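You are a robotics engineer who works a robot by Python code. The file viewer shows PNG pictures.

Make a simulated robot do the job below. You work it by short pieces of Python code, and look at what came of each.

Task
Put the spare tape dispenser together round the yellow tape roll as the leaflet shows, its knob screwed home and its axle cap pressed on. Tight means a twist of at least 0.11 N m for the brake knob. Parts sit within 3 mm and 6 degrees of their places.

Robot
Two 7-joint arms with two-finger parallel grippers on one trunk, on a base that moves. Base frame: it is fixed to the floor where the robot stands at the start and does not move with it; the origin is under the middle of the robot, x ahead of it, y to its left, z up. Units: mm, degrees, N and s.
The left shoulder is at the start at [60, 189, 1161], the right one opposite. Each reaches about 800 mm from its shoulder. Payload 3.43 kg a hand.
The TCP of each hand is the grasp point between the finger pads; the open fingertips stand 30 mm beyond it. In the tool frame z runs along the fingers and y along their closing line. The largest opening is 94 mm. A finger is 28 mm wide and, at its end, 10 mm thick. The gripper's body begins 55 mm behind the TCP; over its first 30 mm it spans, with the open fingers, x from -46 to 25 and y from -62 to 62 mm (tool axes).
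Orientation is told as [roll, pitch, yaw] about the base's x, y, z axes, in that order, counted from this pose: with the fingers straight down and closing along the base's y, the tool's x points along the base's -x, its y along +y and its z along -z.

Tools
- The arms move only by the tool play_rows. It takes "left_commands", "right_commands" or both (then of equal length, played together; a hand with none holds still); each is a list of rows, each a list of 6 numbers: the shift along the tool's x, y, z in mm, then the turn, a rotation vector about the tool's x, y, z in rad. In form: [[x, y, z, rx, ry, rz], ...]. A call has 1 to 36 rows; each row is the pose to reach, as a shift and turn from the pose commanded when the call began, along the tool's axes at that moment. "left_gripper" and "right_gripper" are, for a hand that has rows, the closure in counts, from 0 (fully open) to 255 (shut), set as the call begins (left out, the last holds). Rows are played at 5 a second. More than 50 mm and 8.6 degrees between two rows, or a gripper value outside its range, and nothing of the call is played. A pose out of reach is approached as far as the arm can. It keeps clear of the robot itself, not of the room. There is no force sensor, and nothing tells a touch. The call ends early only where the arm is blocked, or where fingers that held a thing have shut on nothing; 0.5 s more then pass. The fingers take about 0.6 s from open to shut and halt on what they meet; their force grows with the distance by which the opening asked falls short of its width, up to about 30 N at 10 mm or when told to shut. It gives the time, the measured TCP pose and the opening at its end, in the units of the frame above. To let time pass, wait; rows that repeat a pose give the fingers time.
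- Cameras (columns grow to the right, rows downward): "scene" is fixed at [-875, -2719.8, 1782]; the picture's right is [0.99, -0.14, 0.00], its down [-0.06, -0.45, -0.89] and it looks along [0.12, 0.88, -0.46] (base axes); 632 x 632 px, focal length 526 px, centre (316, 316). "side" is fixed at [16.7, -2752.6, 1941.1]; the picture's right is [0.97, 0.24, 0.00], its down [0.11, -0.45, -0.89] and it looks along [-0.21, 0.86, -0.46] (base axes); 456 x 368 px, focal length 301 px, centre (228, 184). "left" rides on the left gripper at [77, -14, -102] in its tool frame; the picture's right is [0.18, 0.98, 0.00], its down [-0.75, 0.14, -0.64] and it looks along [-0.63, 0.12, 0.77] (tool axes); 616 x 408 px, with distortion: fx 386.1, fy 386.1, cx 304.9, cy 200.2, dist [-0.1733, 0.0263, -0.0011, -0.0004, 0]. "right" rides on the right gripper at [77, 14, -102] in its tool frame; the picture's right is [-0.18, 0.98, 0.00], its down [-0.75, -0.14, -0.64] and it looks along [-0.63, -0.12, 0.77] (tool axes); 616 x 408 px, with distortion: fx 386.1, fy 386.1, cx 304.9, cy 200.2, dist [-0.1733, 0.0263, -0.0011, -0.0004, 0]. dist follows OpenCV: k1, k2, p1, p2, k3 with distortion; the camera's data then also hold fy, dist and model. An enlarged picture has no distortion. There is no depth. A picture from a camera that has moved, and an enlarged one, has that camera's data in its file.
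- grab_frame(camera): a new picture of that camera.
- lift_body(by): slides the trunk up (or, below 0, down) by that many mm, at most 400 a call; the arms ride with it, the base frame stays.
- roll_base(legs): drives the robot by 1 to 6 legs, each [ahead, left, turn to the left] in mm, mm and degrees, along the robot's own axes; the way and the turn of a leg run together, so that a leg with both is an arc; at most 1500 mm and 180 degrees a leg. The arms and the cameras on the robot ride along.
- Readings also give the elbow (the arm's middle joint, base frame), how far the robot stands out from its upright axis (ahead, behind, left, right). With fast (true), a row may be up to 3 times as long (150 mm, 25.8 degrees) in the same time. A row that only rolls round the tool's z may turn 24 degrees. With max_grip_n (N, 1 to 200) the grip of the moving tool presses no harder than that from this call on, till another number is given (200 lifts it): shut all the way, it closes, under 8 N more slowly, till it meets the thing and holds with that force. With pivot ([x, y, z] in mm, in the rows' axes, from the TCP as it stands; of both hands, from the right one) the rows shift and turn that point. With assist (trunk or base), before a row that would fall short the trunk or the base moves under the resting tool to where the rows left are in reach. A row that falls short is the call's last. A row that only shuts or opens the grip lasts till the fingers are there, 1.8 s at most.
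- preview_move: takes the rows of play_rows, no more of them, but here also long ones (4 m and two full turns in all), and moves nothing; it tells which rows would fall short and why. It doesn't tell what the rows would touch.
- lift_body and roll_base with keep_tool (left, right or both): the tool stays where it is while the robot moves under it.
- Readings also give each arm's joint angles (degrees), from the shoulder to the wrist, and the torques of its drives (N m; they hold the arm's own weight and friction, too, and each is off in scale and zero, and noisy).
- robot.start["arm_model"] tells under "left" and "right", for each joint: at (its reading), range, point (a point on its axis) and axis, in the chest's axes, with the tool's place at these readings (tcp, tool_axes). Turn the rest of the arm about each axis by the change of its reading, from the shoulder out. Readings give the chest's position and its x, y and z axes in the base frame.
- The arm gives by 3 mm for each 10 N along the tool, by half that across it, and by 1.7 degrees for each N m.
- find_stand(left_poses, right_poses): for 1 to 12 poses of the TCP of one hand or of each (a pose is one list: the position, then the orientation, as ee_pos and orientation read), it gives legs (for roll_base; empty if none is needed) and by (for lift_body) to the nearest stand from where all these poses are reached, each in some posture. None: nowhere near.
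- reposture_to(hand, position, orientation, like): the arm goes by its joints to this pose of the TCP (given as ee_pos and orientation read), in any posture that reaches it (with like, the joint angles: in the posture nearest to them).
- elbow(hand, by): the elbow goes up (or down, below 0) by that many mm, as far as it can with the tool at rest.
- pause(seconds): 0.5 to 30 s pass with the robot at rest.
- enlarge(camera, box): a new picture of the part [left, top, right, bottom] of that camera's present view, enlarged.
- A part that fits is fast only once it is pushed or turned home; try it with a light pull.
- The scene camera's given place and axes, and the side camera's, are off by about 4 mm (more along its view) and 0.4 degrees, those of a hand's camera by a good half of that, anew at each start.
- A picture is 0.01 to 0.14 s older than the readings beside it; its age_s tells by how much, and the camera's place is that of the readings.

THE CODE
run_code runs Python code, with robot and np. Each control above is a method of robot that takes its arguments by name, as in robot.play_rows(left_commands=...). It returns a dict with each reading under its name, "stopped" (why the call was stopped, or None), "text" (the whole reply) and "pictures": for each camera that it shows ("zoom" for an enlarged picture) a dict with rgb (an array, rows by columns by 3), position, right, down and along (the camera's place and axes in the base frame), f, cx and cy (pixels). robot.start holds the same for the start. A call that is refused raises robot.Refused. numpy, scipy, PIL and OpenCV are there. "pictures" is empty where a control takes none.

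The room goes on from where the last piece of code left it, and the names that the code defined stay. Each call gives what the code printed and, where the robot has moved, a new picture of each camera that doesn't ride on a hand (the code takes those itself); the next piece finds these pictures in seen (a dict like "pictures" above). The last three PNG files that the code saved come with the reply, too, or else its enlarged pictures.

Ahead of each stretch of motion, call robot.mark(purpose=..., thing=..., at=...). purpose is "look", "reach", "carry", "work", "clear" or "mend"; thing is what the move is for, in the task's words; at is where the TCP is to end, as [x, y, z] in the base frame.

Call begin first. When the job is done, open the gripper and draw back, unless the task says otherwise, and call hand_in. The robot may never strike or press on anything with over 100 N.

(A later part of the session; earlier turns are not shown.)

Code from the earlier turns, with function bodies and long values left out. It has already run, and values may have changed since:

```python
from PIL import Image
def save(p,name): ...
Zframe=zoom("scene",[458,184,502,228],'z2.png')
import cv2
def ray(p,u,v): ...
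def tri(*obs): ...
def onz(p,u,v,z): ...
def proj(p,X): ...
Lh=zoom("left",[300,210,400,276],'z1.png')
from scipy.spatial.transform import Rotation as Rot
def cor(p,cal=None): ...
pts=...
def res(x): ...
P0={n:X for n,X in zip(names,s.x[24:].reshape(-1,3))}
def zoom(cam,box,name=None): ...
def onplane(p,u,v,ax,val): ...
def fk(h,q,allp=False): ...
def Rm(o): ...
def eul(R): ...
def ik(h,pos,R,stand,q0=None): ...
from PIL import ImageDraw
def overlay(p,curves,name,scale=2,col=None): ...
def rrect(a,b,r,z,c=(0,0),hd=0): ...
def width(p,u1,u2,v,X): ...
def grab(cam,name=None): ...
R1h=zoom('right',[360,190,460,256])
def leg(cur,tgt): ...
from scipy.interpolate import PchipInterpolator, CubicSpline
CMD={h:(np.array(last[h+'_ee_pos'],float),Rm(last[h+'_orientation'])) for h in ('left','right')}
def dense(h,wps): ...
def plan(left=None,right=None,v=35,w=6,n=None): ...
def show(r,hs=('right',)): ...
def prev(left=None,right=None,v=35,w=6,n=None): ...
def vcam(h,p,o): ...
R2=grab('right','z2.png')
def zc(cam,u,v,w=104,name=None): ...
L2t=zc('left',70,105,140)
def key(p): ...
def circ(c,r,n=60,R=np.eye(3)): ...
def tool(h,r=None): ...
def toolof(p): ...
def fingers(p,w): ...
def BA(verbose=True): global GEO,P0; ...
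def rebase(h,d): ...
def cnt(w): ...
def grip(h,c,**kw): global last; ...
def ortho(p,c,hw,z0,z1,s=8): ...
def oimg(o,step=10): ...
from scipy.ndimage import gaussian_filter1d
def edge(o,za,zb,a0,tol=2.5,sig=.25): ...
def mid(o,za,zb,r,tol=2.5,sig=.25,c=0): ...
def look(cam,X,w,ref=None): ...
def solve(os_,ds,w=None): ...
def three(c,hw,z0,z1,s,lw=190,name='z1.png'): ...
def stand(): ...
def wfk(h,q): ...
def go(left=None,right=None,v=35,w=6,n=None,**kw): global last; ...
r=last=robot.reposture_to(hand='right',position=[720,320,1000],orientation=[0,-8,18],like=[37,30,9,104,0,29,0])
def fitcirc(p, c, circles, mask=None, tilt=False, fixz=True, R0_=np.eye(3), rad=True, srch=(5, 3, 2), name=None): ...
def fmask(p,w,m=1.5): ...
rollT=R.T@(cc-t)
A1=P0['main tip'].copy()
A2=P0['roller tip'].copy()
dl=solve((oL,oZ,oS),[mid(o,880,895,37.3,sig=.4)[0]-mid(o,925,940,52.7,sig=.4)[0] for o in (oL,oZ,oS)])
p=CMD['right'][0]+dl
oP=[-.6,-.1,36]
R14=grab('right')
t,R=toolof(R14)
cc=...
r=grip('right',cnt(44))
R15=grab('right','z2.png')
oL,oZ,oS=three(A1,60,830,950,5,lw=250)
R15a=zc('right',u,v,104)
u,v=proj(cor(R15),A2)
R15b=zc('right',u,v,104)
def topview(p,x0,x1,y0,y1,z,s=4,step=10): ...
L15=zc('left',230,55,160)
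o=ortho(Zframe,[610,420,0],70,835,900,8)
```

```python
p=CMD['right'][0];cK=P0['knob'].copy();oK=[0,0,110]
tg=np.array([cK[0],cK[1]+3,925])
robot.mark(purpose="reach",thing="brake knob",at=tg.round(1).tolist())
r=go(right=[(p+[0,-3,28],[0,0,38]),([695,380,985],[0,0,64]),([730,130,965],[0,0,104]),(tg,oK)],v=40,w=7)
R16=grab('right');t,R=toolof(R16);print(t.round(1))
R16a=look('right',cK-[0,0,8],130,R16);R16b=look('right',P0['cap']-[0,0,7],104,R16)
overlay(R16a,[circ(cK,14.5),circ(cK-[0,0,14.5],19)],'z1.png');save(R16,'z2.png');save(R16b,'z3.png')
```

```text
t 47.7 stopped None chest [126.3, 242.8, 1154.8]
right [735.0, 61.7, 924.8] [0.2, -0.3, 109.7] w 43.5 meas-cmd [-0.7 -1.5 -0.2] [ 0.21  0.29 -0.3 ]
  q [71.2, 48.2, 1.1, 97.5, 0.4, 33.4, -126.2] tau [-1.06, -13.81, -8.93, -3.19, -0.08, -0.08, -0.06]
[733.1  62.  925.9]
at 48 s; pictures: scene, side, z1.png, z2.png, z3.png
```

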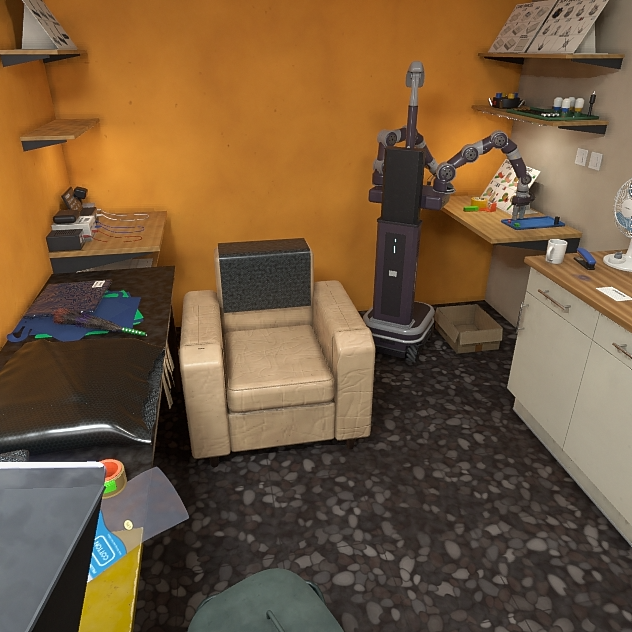

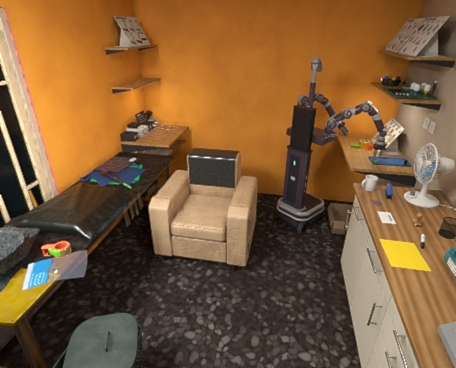

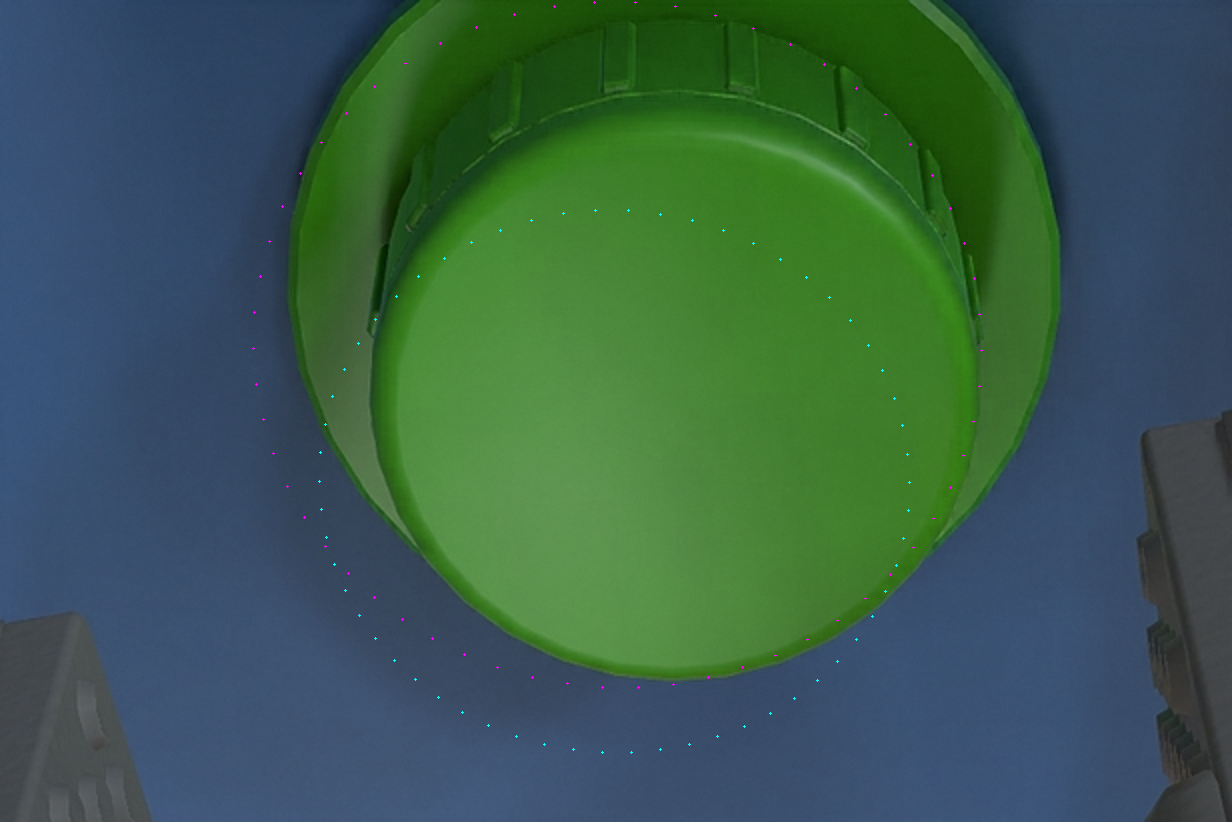

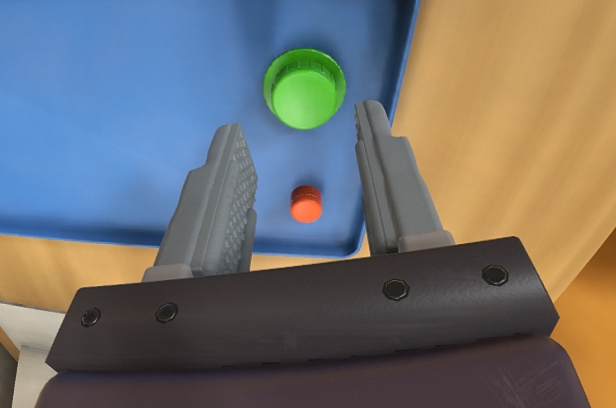

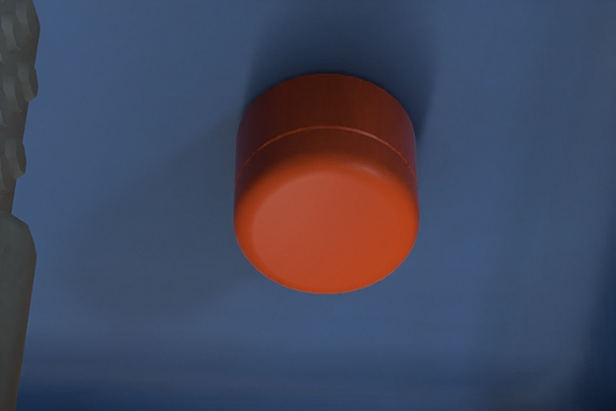

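```python
pts['knob'].append((R16a,338,201));pts['cap'].append((R16b,326,231))
pts['knob']=[o for o in pts['knob'] if o[0] is not L2t]
BA()
cK=P0['knob'].copy()
R16c=look('right',cK-[0,0,8],170,R16)
overlay(R16c,[circ(cK-[0,0,2],15),circ(cK-[0,0,14.5],20),circ(cK-[0,0,17],20)],'z2.png')
os_=[ortho(p,cK,35,840,905,9) for p in (look('left',cK,104),look('scene',cK,40),look('side',cK,30))]
Image.fromarray(np.hstack([oimg(o) for o in os_])).save('z1.png')
```

```text
scene [ 0.34  0.5   0.13  1.1   1.19 -1.22] [0.06 0.06 0.1  3.21 3.19 3.61]
side [ 0.04 -0.03 -0.3   3.87  2.27  2.12] [0.08 0.07 0.1  3.59 3.35 3.7 ]
left [-0.22 -0.13  0.05 -1.8  -0.22 -1.45] [0.11 0.08 0.04 0.23 0.38 0.83]
right [ 0.05 -0.01 -0.14  1.25 -1.58 -5.08] [0.1  0.08 0.04 0.22 0.38 0.86]
[ 24.55  39.6   21.75 -63.93  13.87  47.86  30.02]
main tip [693.5 498.9 916.2] [0.7 0.5 0.6]
roller tip [728.7 418.4 914.1] [0.7 0.5 0.6]
main base [693.8 499.1 855.5] [0.8 0.6 0.7]
roller base [728.2 418.1 855.7] [0.8 0.5 0.7]
blade top near [719.8 375.  905.3] [0.8 0.5 0.7]
blade top far [761.9 391.1 904.8] [0.8 0.5 0.7]
corner [ 494.2 -125.9  850. ] [0.9 0.9 1. ]
corner b [ 495.  -126.4  822.4] [0.9 0.9 1. ]
cap [722.  125.  868.2] [0.6 0.9 0.8]
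knob [734.   56.  871.1] [0.6 1.  1.2]
roll [833.3 104.8 902.7] [1.  1.1 0.9]
hub [962.5 123.4 905.9] [1.  0.6 0.9]
roller [971.9  42.3 905.1] [1.  0.8 0.9]
leaf BR [818.9 294.9 854.7] [2.7 6.3 2.3]
tray FL [684.  153.8 866.7] [2.4 5.9 2.3]
leaf TR [ 963.3  297.5 1117.1] [3.2 6.8 2. ]
leaf BL [800.  708.6 850.3] [2.9 7.7 2.6]
cost 39.85369863854549 66
at 48 s; pictures: z2.png, z1.png
```

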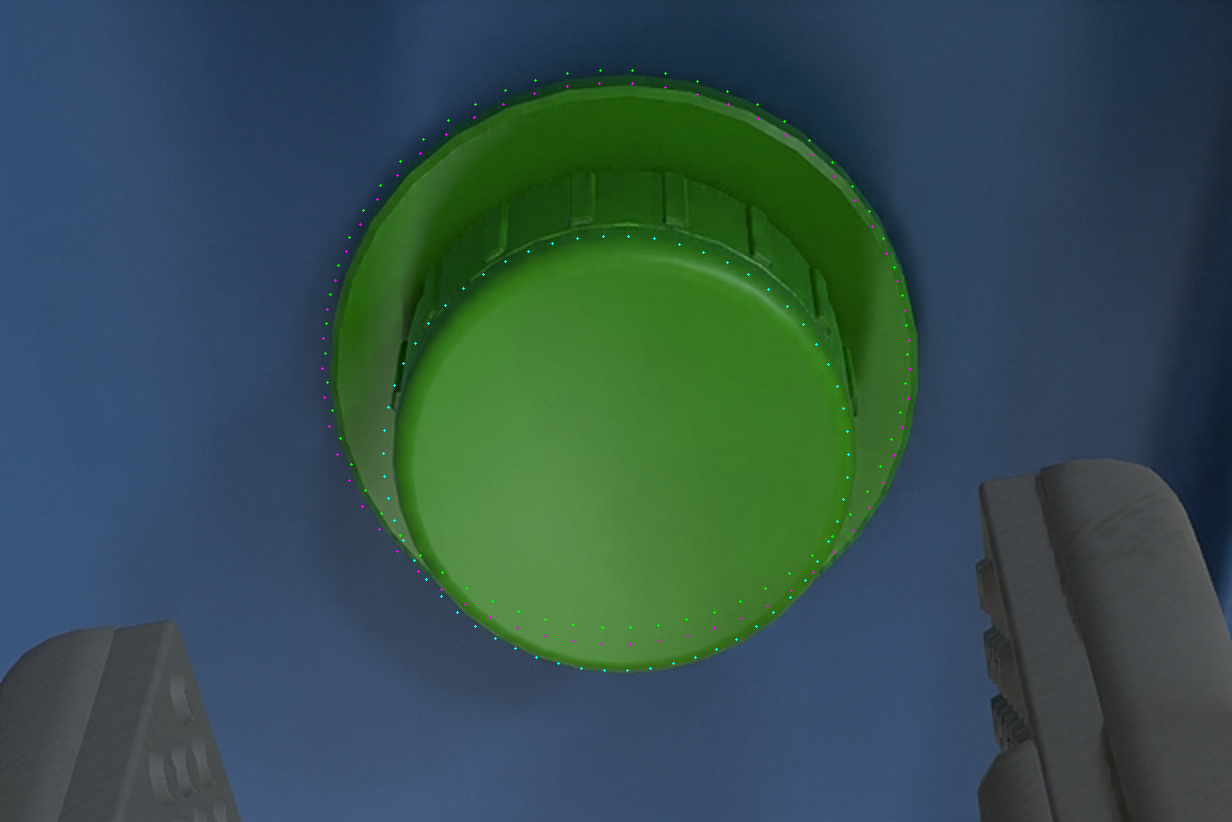

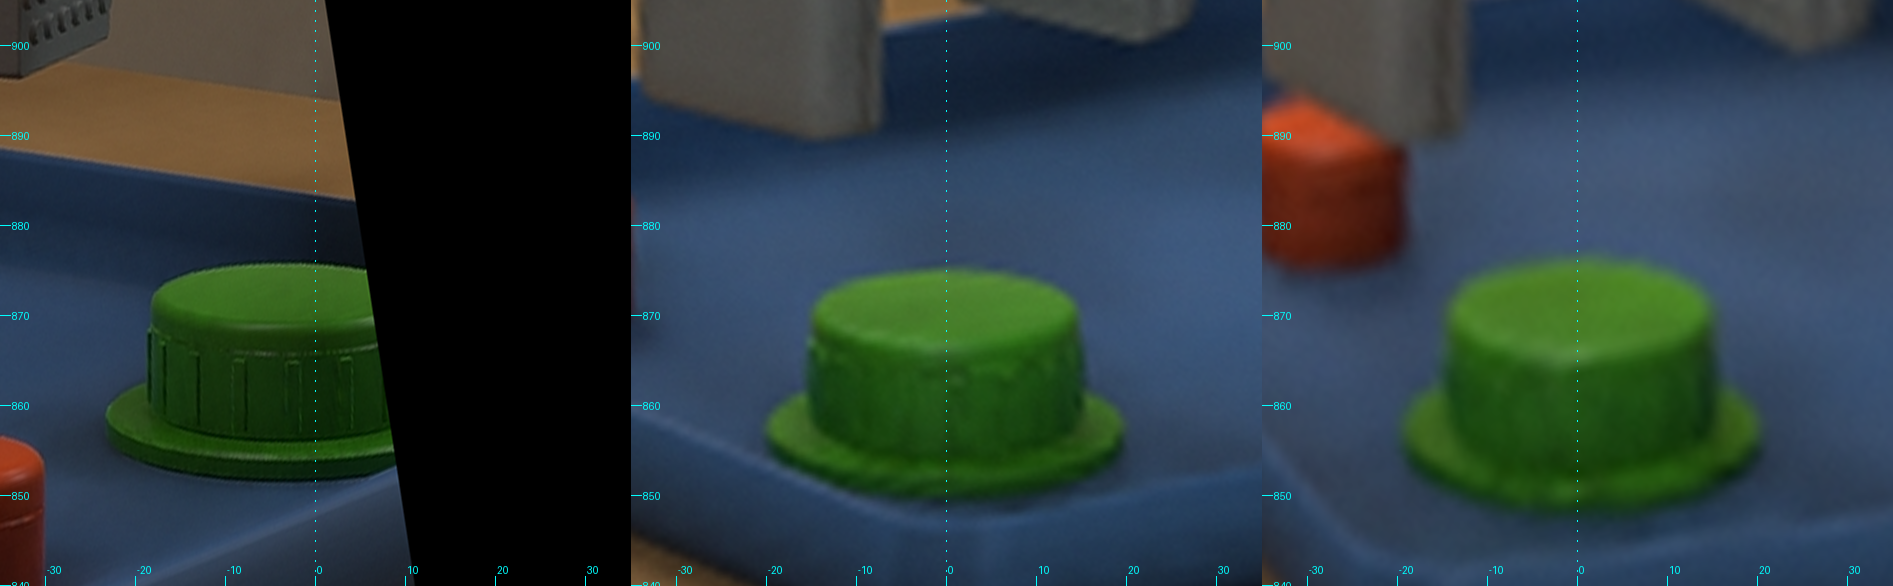

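```python
cc,_=fitcirc(R16c,cK,[(15,-2,(40,180)),(20,-15.9,(210,370))],srch=(7,4,3))
t,R=toolof(R16);d=cc-t;d[2]=-35.6;print(d)
gK=CMD['right'][0]+d
robot.mark(purpose="reach",thing="brake knob",at=gK.round(1).tolist())
r=go(right=[(gK+[0,.5,16],oK),(gK,oK)],v=12)
R17=grab('right');t,R=toolof(R17);print(t.round(1))
R17c=look('right',cK-[0,0,8],170,R17)
cc,_=fitcirc(R17c,t+R@[0,0,18.7],[(15,-2,(40,180)),(20,-15.9,(220,360))],srch=(7,4,3),name='z2.png')
print(R.T@(cc-t))
os_=[ortho(p,cK,35,840,905,9) for p in (look('left',cK,104),look('scene',cK,40),look('side',cK,30))]
Image.fromarray(np.hstack([oimg(o) for o in os_])).save('z1.png')
```

```text
centre [733.4   56.57 871.15] tilt [-0. -0.] radii [np.float64(14.45), np.float64(20.08)] n [45, 54] med 0.32
[  0.25020076  -5.389142   -35.6       ]
t 49.0 stopped None chest [126.3, 242.9, 1154.8]
right [736.3, 58.5, 890.6] [0.1, -0.2, 109.6] w 43.5 meas-cmd [0.3 0.7 1.2] [ 0.15  0.16 -0.4 ]
  q [71.8, 52.5, 2.7, 95.2, 0.2, 29.7, -126.6] tau [-0.92, -13.4, -9.31, -3.44, -0.03, 0.05, -0.07]
[734.9  58.8 888.9]
centre [734.91  58.18 870.24] tilt [-0. -0.] radii [np.float64(14.35), np.float64(20.01)] n [46, 46] med 0.34
[ 0.60328369  0.12943481 18.69904651]
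at 49 s; pictures: scene, side, z2.png, z1.png
```

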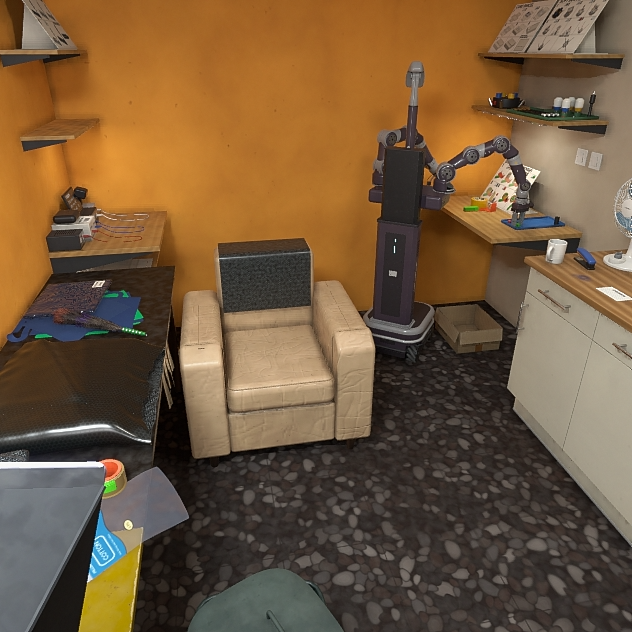

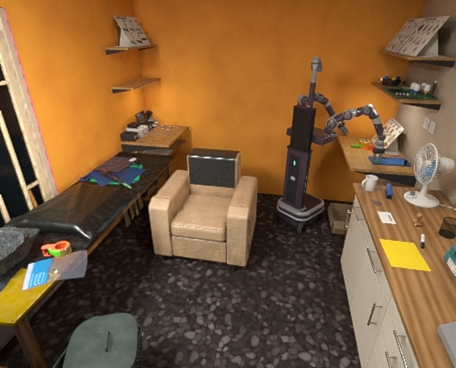

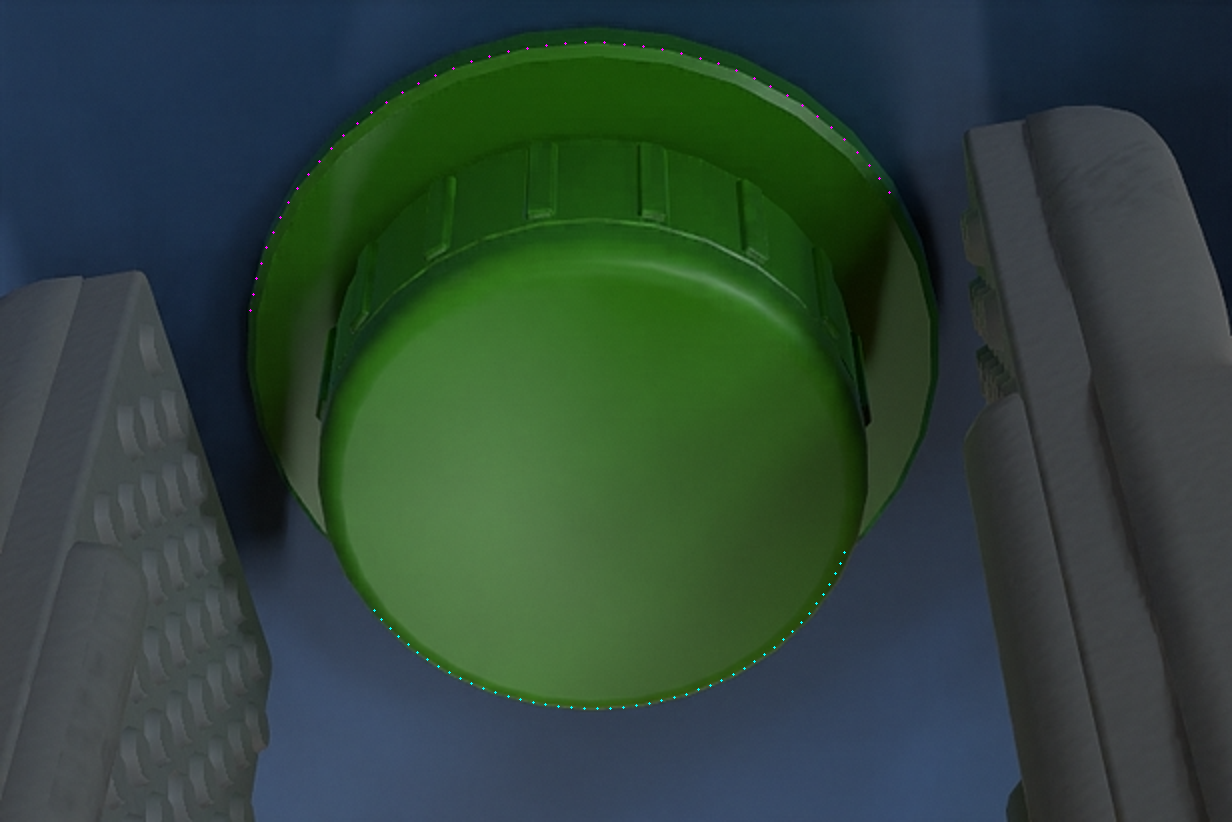

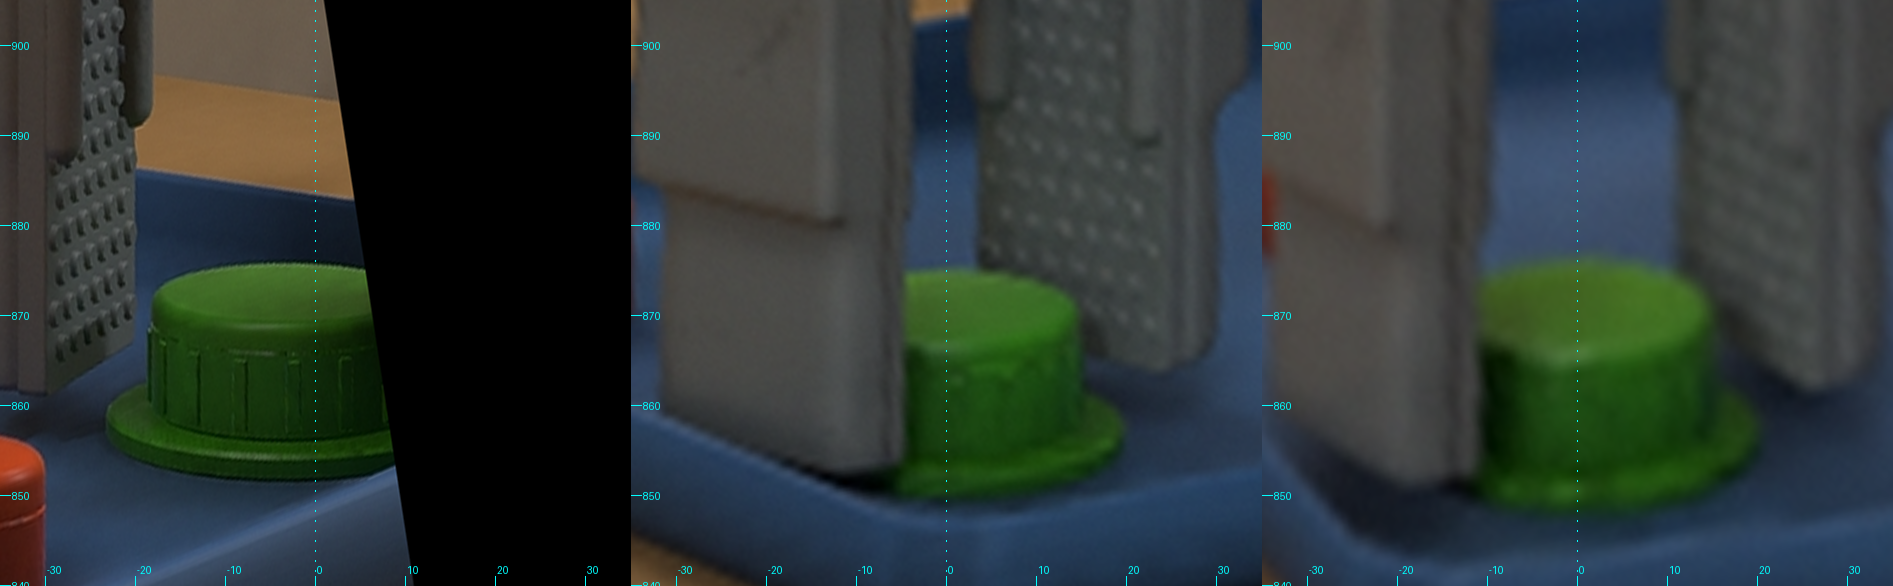

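```python
def dense(h,wps):
    p0,R0_=CMD[h];e0=eul(R0_)
    if wps[0][1] is not None: e0[2]+=360*round((wps[0][1][2]-e0[2])/360)
    K=[np.r_[p0,e0]]
    for p,o in wps: K.append(np.r_[p,np.array(K[-1][3:] if o is None else o,float)])
    K=np.array(K)
    d=np.maximum(np.linalg.norm(np.diff(K[:,:3],axis=0),axis=1),3*np.linalg.norm(np.diff(K[:,3:],axis=0),axis=1))+1e-6
    s=np.r_[0,np.cumsum(d)]
    return PchipInterpolator(s,K)(np.linspace(0,s[-1],400))
r=grip('right',255,max_grip_n=12)
assert 26<r['right_gripper_width']<32
def knobfit(name=None,z=18.7):
    p=grab('right');t,R=toolof(p);q=zc('right',307,133,170)
    cc,_=fitcirc(q,t+R@[.5,0,z],[(14.35,-2,((lambda a:(a-60,a+60))(eul(R)[2]))),(20,-15.9,((lambda a:(a+140,a+220))(eul(R)[2])))],srch=(7,4,3),name=name,R0_=Rot.from_matrix(R@Rm([0,0,eul(R)[2]]).T).as_matrix(),rad=False)
    print('knob in tool',(R.T@(cc-t)).round(2),'tool',t.round(1));return q,R.T@(cc-t)
K0,kT=knobfit()
A1=P0['main tip'].copy();A2=P0['roller tip'].copy()
oP=[0,0,195];tP=np.array([A1[0],A1[1],920+16])-Rm(oP)@kT-[1,.8,0]
p=CMD['right'][0]
robot.mark(purpose="carry",thing="brake knob",at=tP.round(1).tolist())
r=go(right=[(p+[0,0,25],oK),([728,150,965],[0,0,130]),([702,410,978],[0,0,184]),(tP+[0,-8,10],oP),(tP,oP)],v=35,w=7)
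K1,kT=knobfit('z2.png')
oL,oZ,oS=three(A1,30,895,950,10,lw=104)
```

```text
t 50.1 stopped None chest [126.3, 242.9, 1154.8]
right [736.0, 58.6, 891.1] [0.0, -0.1, 109.9] w 29.2 meas-cmd [0.  0.8 1.7] [ 0.09  0.03 -0.1 ]
  q [71.8, 52.4, 2.8, 95.3, 0.0, 29.6, -126.8] tau [-0.49, -13.7, -8.55, -2.77, 0.04, 0.07, -0.14]
centre [734.81  58.02 871.11] tilt [-0. -0.] radii [np.float64(14.34), np.float64(19.88)] n [39, 27] med 0.4
knob in tool [ 0.32 -0.1  18.7 ] tool [734.7  58.3 889.8]
t 54.2 stopped None chest [126.5, 245.1, 1156.4]
right [692.0, 499.0, 954.8] [-0.1, -0.3, -165.0] w 29.2 meas-cmd [-0.2  1.1  0.1] [ 0.02  0.32 -0.  ]
  q [15.5, 52.5, -0.9, 82.3, 0.3, 46.2, -155.6] tau [-0.64, -15.16, -9.77, -4.12, 0.03, -0.1, -0.1]
centre [692.3  497.97 936.86] tilt [ 0. -0.] radii [np.float64(14.34), np.float64(19.98)] n [37, 27] med 0.51
knob in tool [ 0.19 -0.04 18.7 ] tool [692.2 497.8 955.6]
at 54 s; pictures: scene, side, z2.png, z1.png
```

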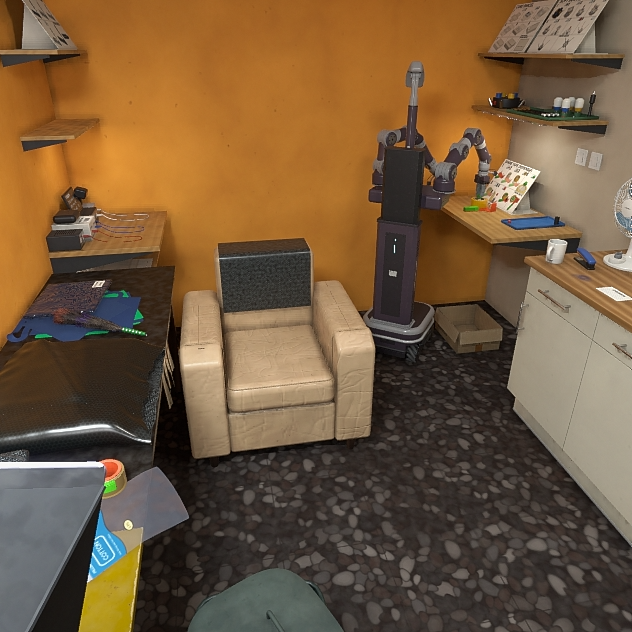

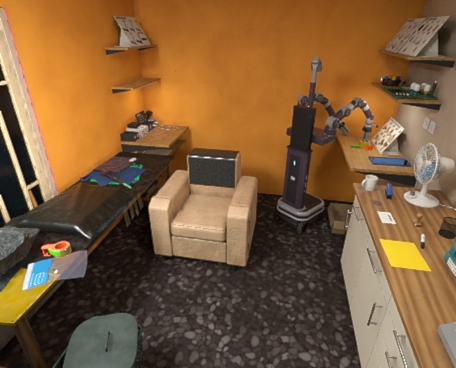

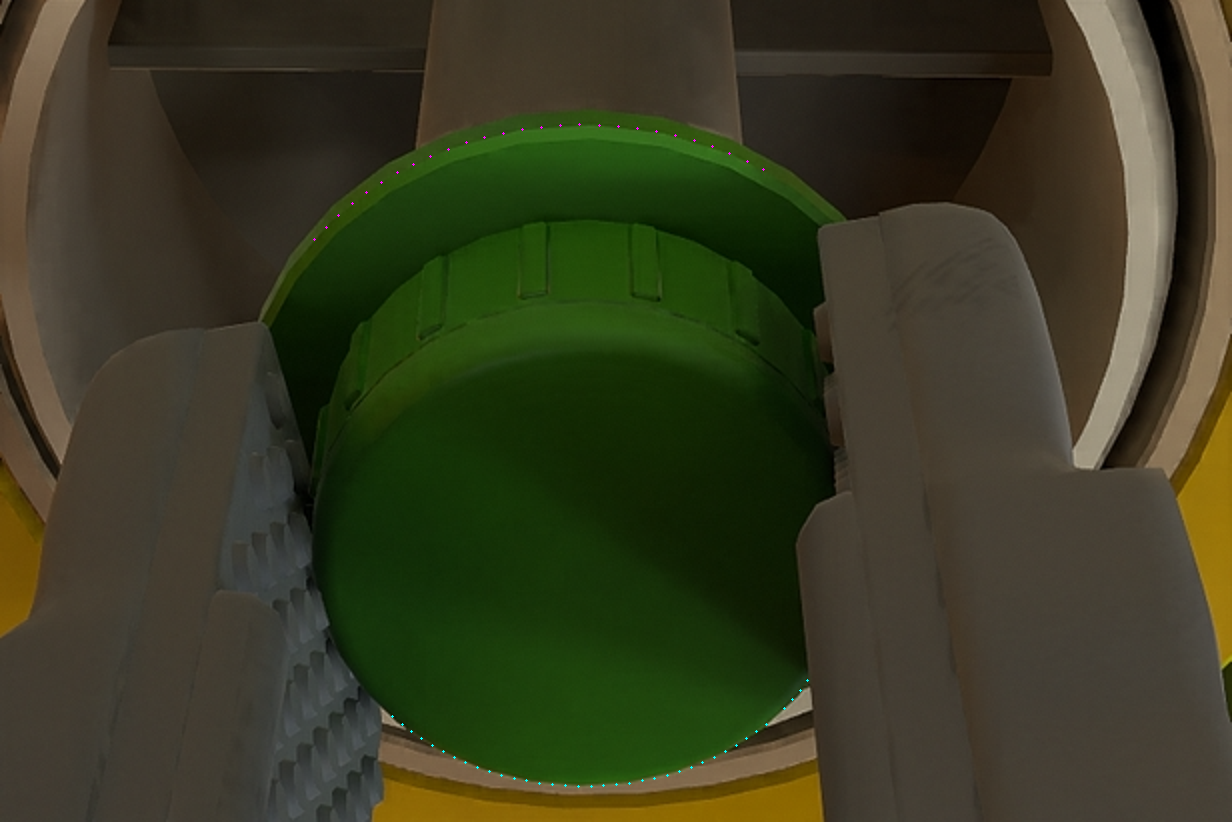

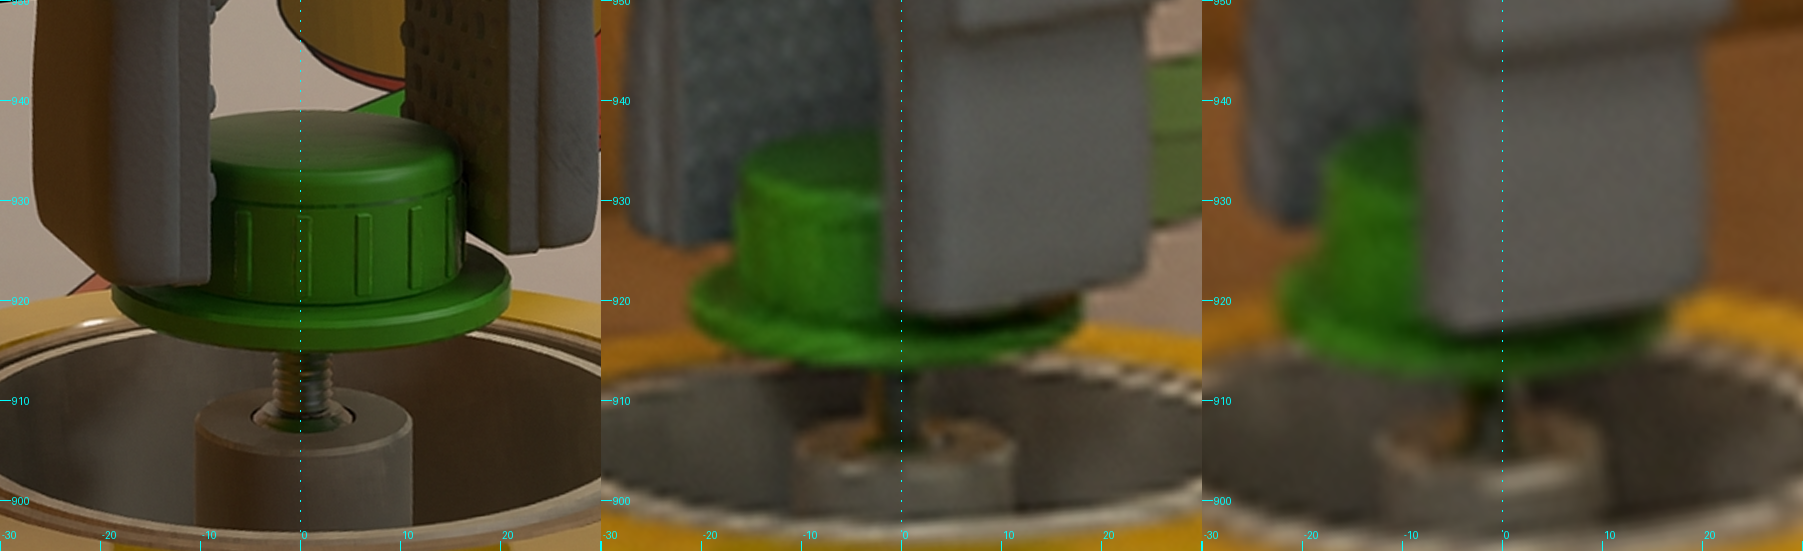

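```python
print(mid(oL,919.5,921,20,c=1),mid(oL,901,905,10.8),mid(oZ,918,920,20,c=-1.5,sig=.4),mid(oZ,904.5,906.5,10.8,sig=.4),mid(oS,918,920,20,c=-2.5,sig=.4),mid(oS,904.5,906.5,10.8,c=-1,sig=.4))
dl=solve((oL,oZ,oS),[-.8,1.7,1.7])
p=CMD['right'][0]+dl
robot.mark(purpose="carry",thing="brake knob",at=(p-[0,0,7]).round(1).tolist())
r=go(right=[(p-[0,0,.5],oP),(p-[0,0,7],oP)],v=2)
K2,kT=knobfit('z2.png')
oL,oZ,oS=three(A1,30,895,950,10,lw=104)
```

```text
(1.05, 39.69) (0.39, 21.66) (-1.51, 39.13) (0.4, 22.03) (-2.73, 39.06) (-1.52, 22.7)
shift [2.08 0.64] res [ 0.   -0.11  0.21]
t 55.5 stopped None chest [126.5, 245.2, 1156.4]
right [693.7, 498.9, 948.4] [-0.2, -0.3, -165.1] w 29.2 meas-cmd [-0.6  0.3  0.7] [ 0.12  0.34 -0.1 ]
  q [15.6, 53.4, -0.7, 81.8, 0.3, 45.6, -155.7] tau [-0.05, -14.14, -9.92, -4.28, -0.03, 0.18, -0.13]
centre [693.76 498.2  929.82] tilt [ 0. -0.] radii [np.float64(14.32), np.float64(19.99)] n [38, 27] med 0.4
knob in tool [ 0.19 -0.03 18.7 ] tool [693.7 498.1 948.5]
at 56 s; pictures: scene, side, z2.png, z1.png
```

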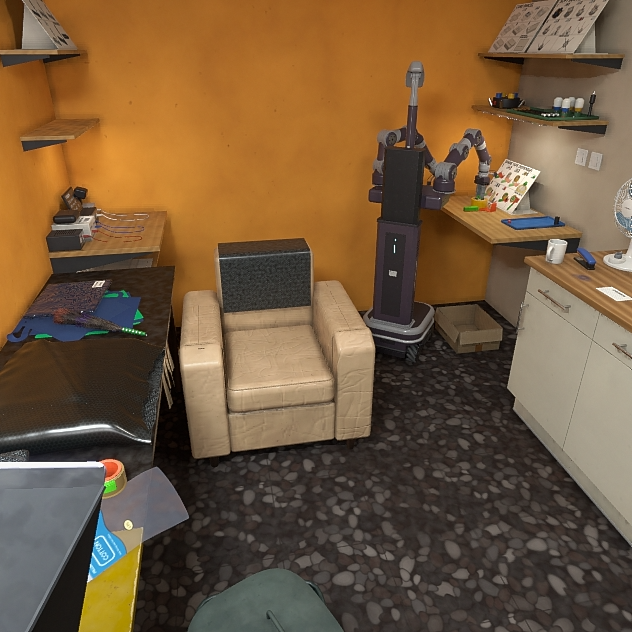

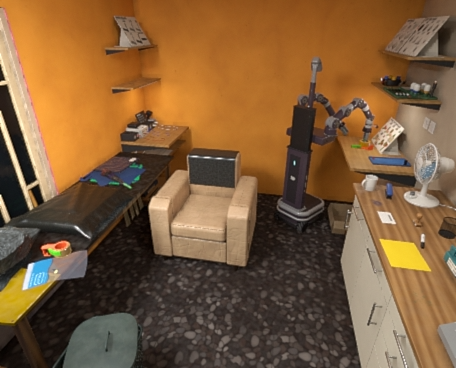

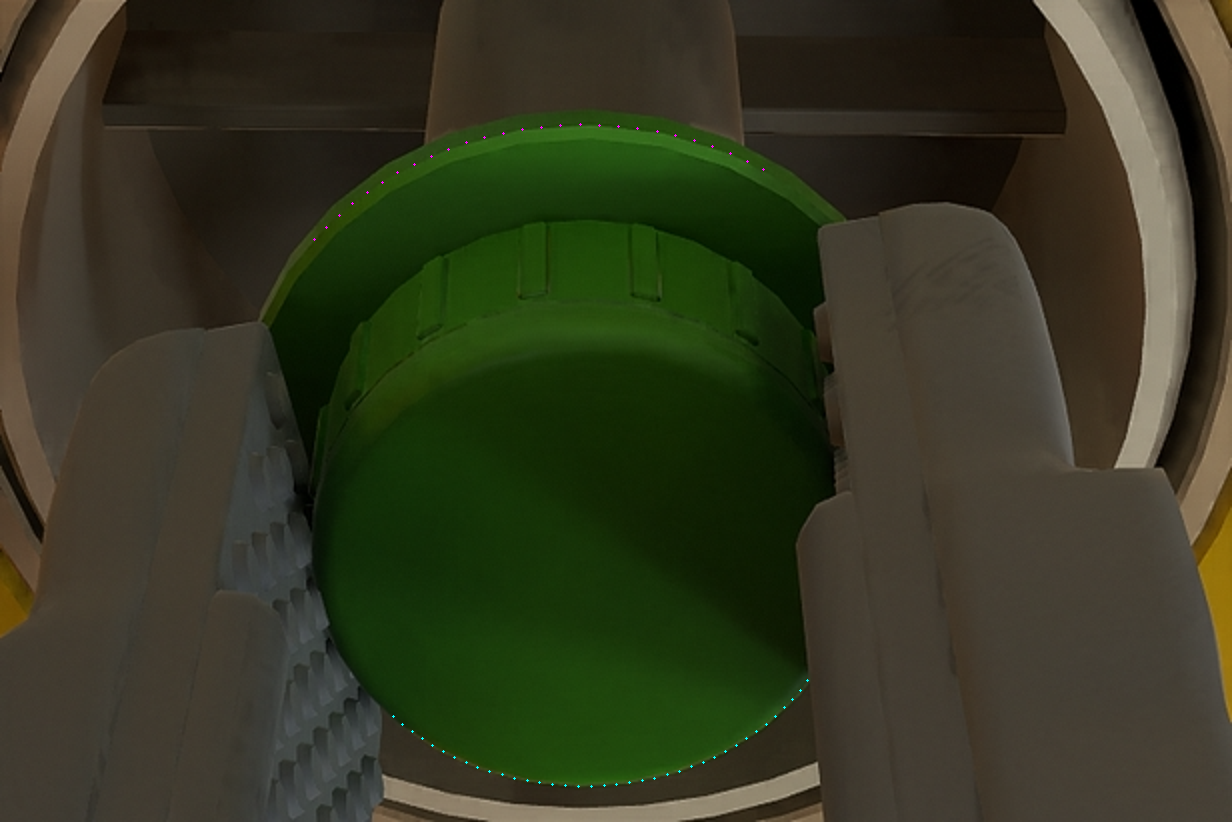

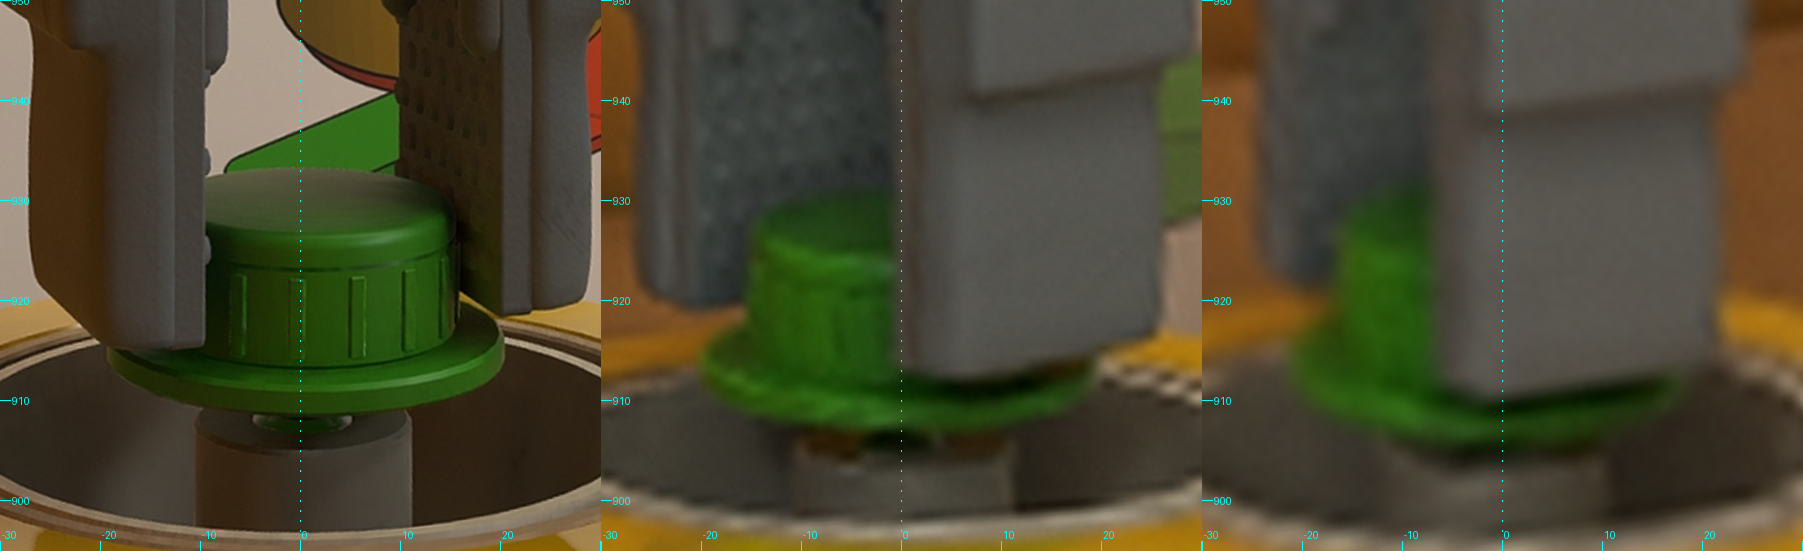

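```python
def vedge(o,a0,a1,z0,tol=1.5,sig=.15):
    m=(o['a']>=a0)&(o['a']<=a1);pr=o['im'][:,m].astype(float).mean(1)
    g=np.linalg.norm(gaussian_filter1d(pr,sig*o['s'],axis=0,order=1),axis=1)
    idx=np.where(abs(o['z']-z0)<=tol)[0];return round(float(o['z'][idx[np.argmax(g[idx])]]),2)
def shift(o1,o2,a0,a1,z0,z1):
    i=np.where((o1['a']>=a0)&(o1['a']<=a1))[0];j=np.where((o1['z']>=z0)&(o1['z']<=z1))[0]
    m=cv2.matchTemplate(o2['im'],np.ascontiguousarray(o1['im'][j[0]:j[-1],i[0]:i[-1]]),cv2.TM_CCOEFF_NORMED);_,v,_,(x,y)=cv2.minMaxLoc(m)
    return round(float(o2['a'][x]-o1['a'][i[0]]),2),round(float(o2['z'][y]-o1['z'][j[0]]),2),round(v,2)
oL0,oZ0=oL,oZ
p=CMD['right'][0]+[.3,0,-4.5]
robot.mark(purpose="carry",thing="brake knob",at=p.round(1).tolist())
r=go(right=[(p,oP)],v=2)
K3,kT=knobfit()
oL,oZ,oS=three(A1,30,895,950,10,lw=104)
print('knob',shift(oL0,oL,-8,14,912,930),'ref',shift(oL0,oL,-28,-12,896,903),'scene',shift(oZ0,oZ,-15,15,915,935))
```

```text
t 56.3 stopped None chest [125.4, 243.5, 1156.0]
right [694.6, 498.4, 947.6] [0.0, -0.2, -165.1] w 29.2 meas-cmd [-0.  -0.2  4.4] [-0.05  0.19 -0.1 ]
  q [15.6, 53.8, -0.7, 81.3, 0.1, 45.8, -155.6] tau [-1.11, -11.32, -7.96, -3.43, 0.07, -0.26, -0.08]
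centre [694.74 498.66 928.48] tilt [ 0. -0.] radii [np.float64(14.32), np.float64(19.97)] n [39, 27] med 0.35
knob in tool [ 0.22  0.03 18.7 ] tool [694.6 498.6 947.2]
knob (-0.3, -2.4, 0.98) ref (-0.8, -1.1, 0.97) scene (0.3, -1.1, 0.99)
at 56 s; pictures: scene, side, z1.png
```

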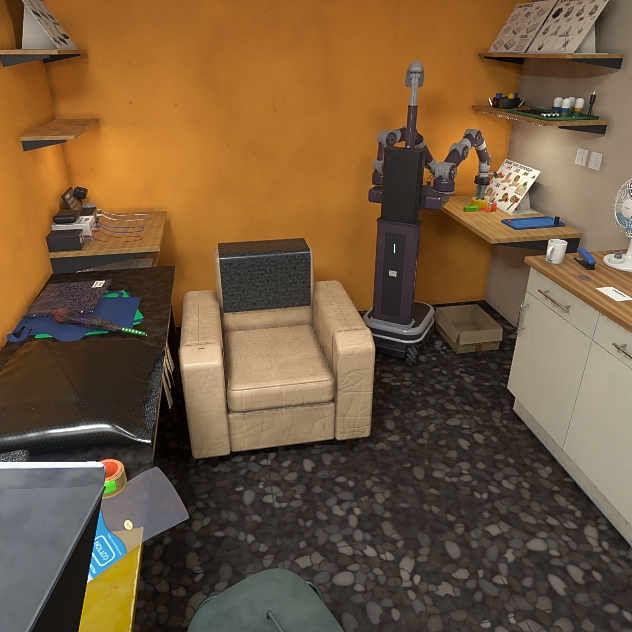

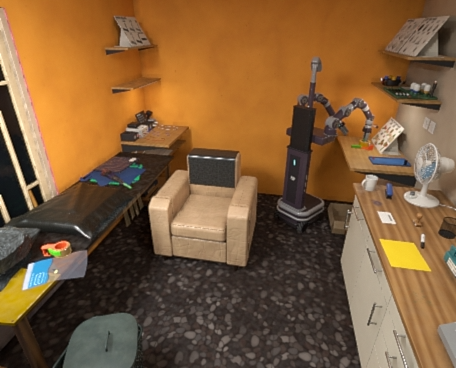

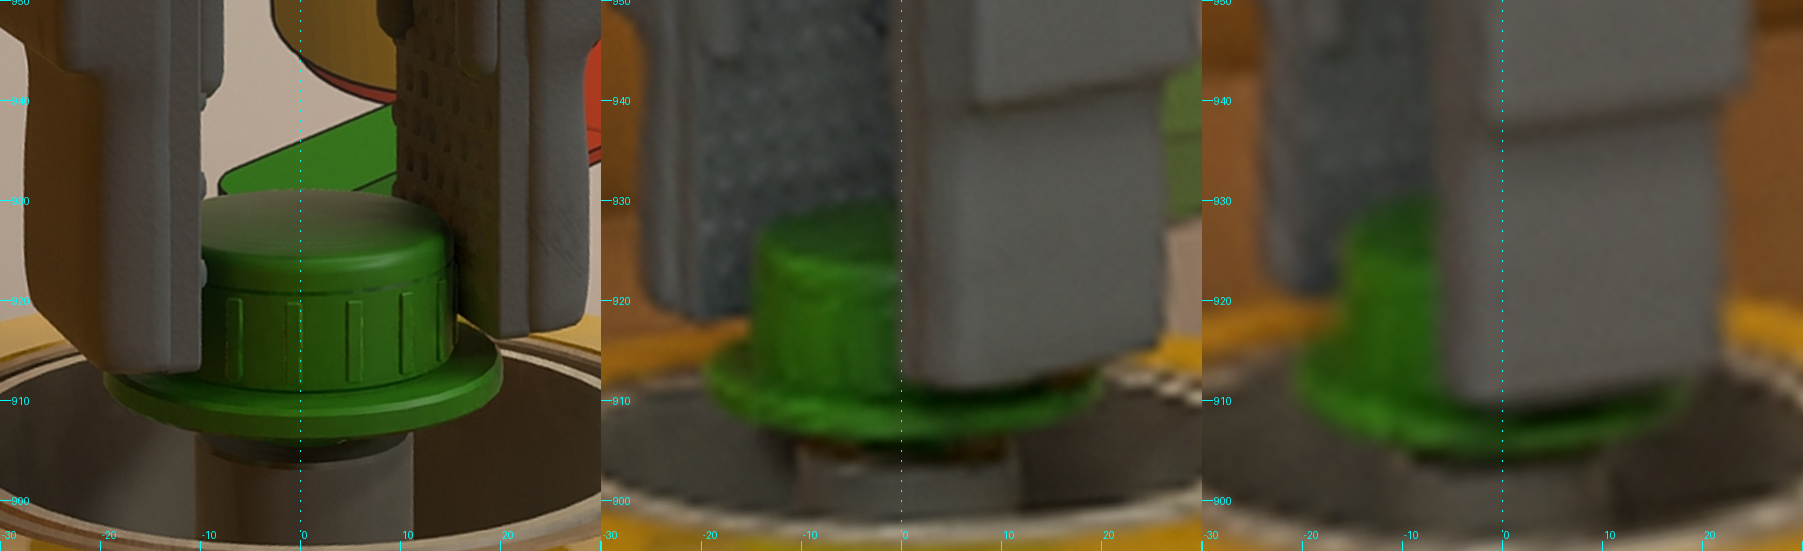

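```python
oZ1,oS1=oZ,oS
oHd=[0,-48,2.3];gL=np.array([574,418.9,887.]);zL=Rm(oHd)[:,2]
q=np.array(last['left_joint angles'])
D=dense('left',[(gL-60*zL,oHd),(gL,oHd)])
for s in D[::57]:
    q,e=ik('left',s[:3],Rm(s[3:]),stand(),q);print(q,e)
rebase('left',[-.7,-.5,-1])
robot.mark(purpose="reach",thing="handle of the spare tape dispenser",at=gL.tolist())
r=go(left=[(gL-70*zL+[0,12,0],[0,-47.5,0]),(gL-45*zL,oHd)],v=22,left_gripper=cnt(60))
L18=grab('left','z2.png');print(toolof(L18)[0].round(1))
Image.fromarray(topview(L18,540,690,380,470,877,6)).save('z1.png')
```

```text
[ -32.    8.   62.   74.   95.   25. -124.] 0.0
[ -39.    3.   71.   70.  114.   19. -133.] 0.0
[ -45.    0.   80.   63.  135.   14. -145.] 0.0
[ -50.    3.   83.   59.  161.   13. -165.] 0.0
[ -52.    3.   95.   41.  164.    7. -165.] 5.4
[ -52.   10.   95.   33.  164.    6. -164.] 7.5
[ -53.   19.   95.   22.  164.    3. -164.] 5.2
[-53.  30.  80.  31.   3.  -8.  -2.] 0.0
Traceback (most recent call last):
  File "code46", line 10, in <module>
    r=go(left=[(gL-70*zL+[0,12,0],[0,-47.5,0]),(gL-45*zL,oHd)],v=22,left_gripper=cnt(60))
  File "code33", line 7, in go
    if 'every row is in reach' not in t: raise RuntimeError(t)
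                                         ^^^^^^^^^^^^^^^^^^^^^
RuntimeError: left hand would fall short: row 9 (row 9: joint 3, 5 at its end (1 is at the shoulder); short by 5.0 mm and 1.0 degrees; another posture of the arm reaches the last pose; with assist the robot looks for a place from which the rows are in reach)
at 56 s; pictures: scene, side
```

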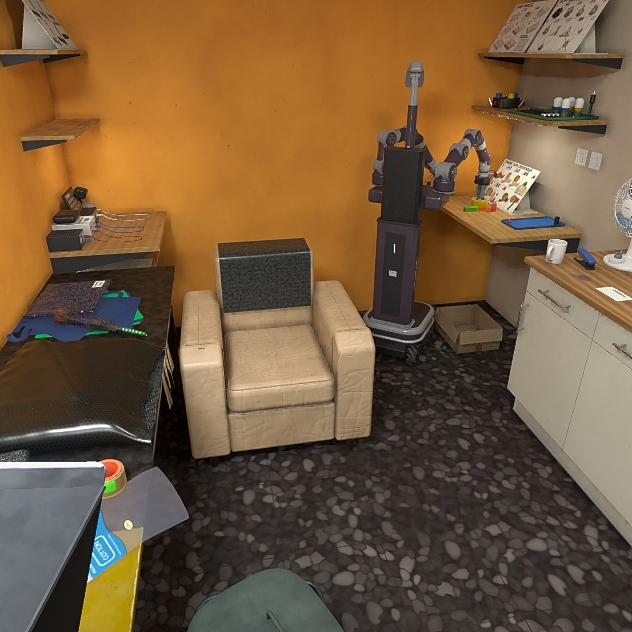

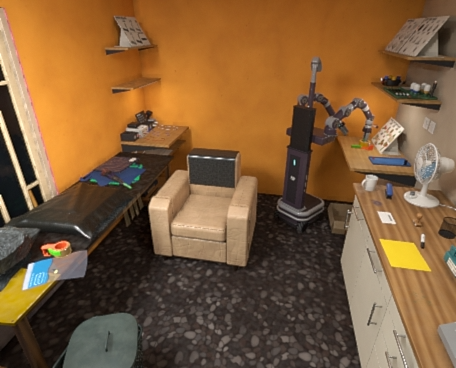

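```python
oHd=[0,-26,2.3];gL=np.array([572,418.8,889.]);zL=Rm(oHd)[:,2]
q=np.array(last['left_joint angles'])
wpL=[([520,465,975],[0,-31,-5]),(gL-48*zL,oHd)]
D=dense('left',wpL+[(gL,oHd)])
for s in D[::57]:
    q,e=ik('left',s[:3],Rm(s[3:]),stand(),q);print(q,e)
prev(left=wpL+[(gL,oHd)],v=20)
```

```text
[ -32.    8.   62.   74.   96.   25. -124.] 0.0
[ -39.   14.   52.   76.   80.   16. -101.] 0.0
[-44.  26.  34.  84.  61.  11. -76.] 0.0
[-48.  37.  16.  92.  40.   8. -49.] 0.0
[-51.  41.  16.  88.   9.   9. -12.] 0.0
[-53.  45.  16.  83.  -1.  10.   1.] 0.0
[-53.  49.  16.  79.  -1.  10.   2.] 0.0
[-53.  54.  16.  74.  -1.  10.   2.] 0.0
12 every row is in reach
at 56 s; pictures: scene, side
```

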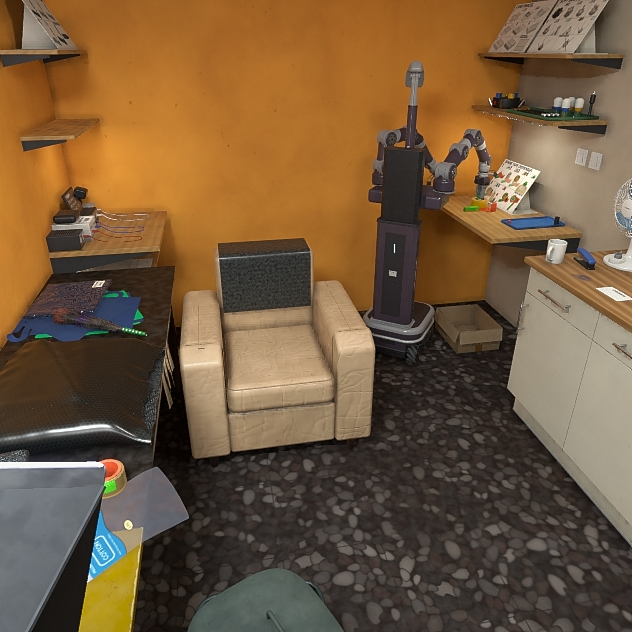

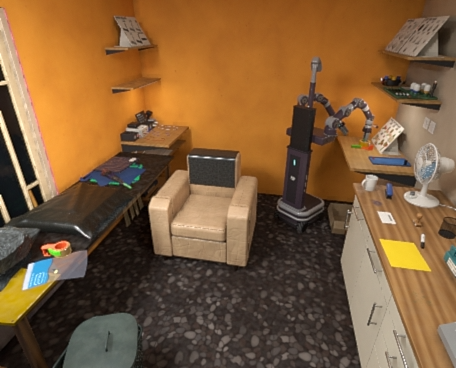

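```python
robot.mark(purpose="reach",thing="handle of the spare tape dispenser",at=gL.tolist())
r=go(left=wpL,v=22,left_gripper=cnt(60));show(r)
L18=grab('left','z2.png');print(toolof(L18)[0].round(1))
Image.fromarray(topview(L18,540,690,380,470,878,6)).save('z1.png')
```

```text
t 58.3 stopped None chest [125.8, 243.6, 1155.7]
left [552.5, 419.0, 930.1] [0.3, -25.9, 1.9] w 60.2 meas-cmd [ 1.5  1.  -2. ] [ 0.27  0.11 -0.27]
  q [-53.4, 57.2, -8.0, 96.1, -2.5, 8.7, 2.8] tau [0.17, -16.68, -8.76, -4.26, 0.07, -0.6, -0.1]
t 58.3 stopped None chest [125.8, 243.6, 1155.7]
right [694.7, 498.4, 947.6] [0.0, -0.3, -165.1] w 29.2 meas-cmd [ 0.1 -0.2  4.4] [-0.08  0.29 -0.1 ]
  q [15.6, 53.8, -0.7, 81.3, 0.1, 45.8, -155.5] tau [-0.8, -11.57, -8.0, -3.59, 0.02, -0.62, -0.09]
[552.8 417.6 931. ]
at 58 s; pictures: scene, side, z2.png, z1.png
```

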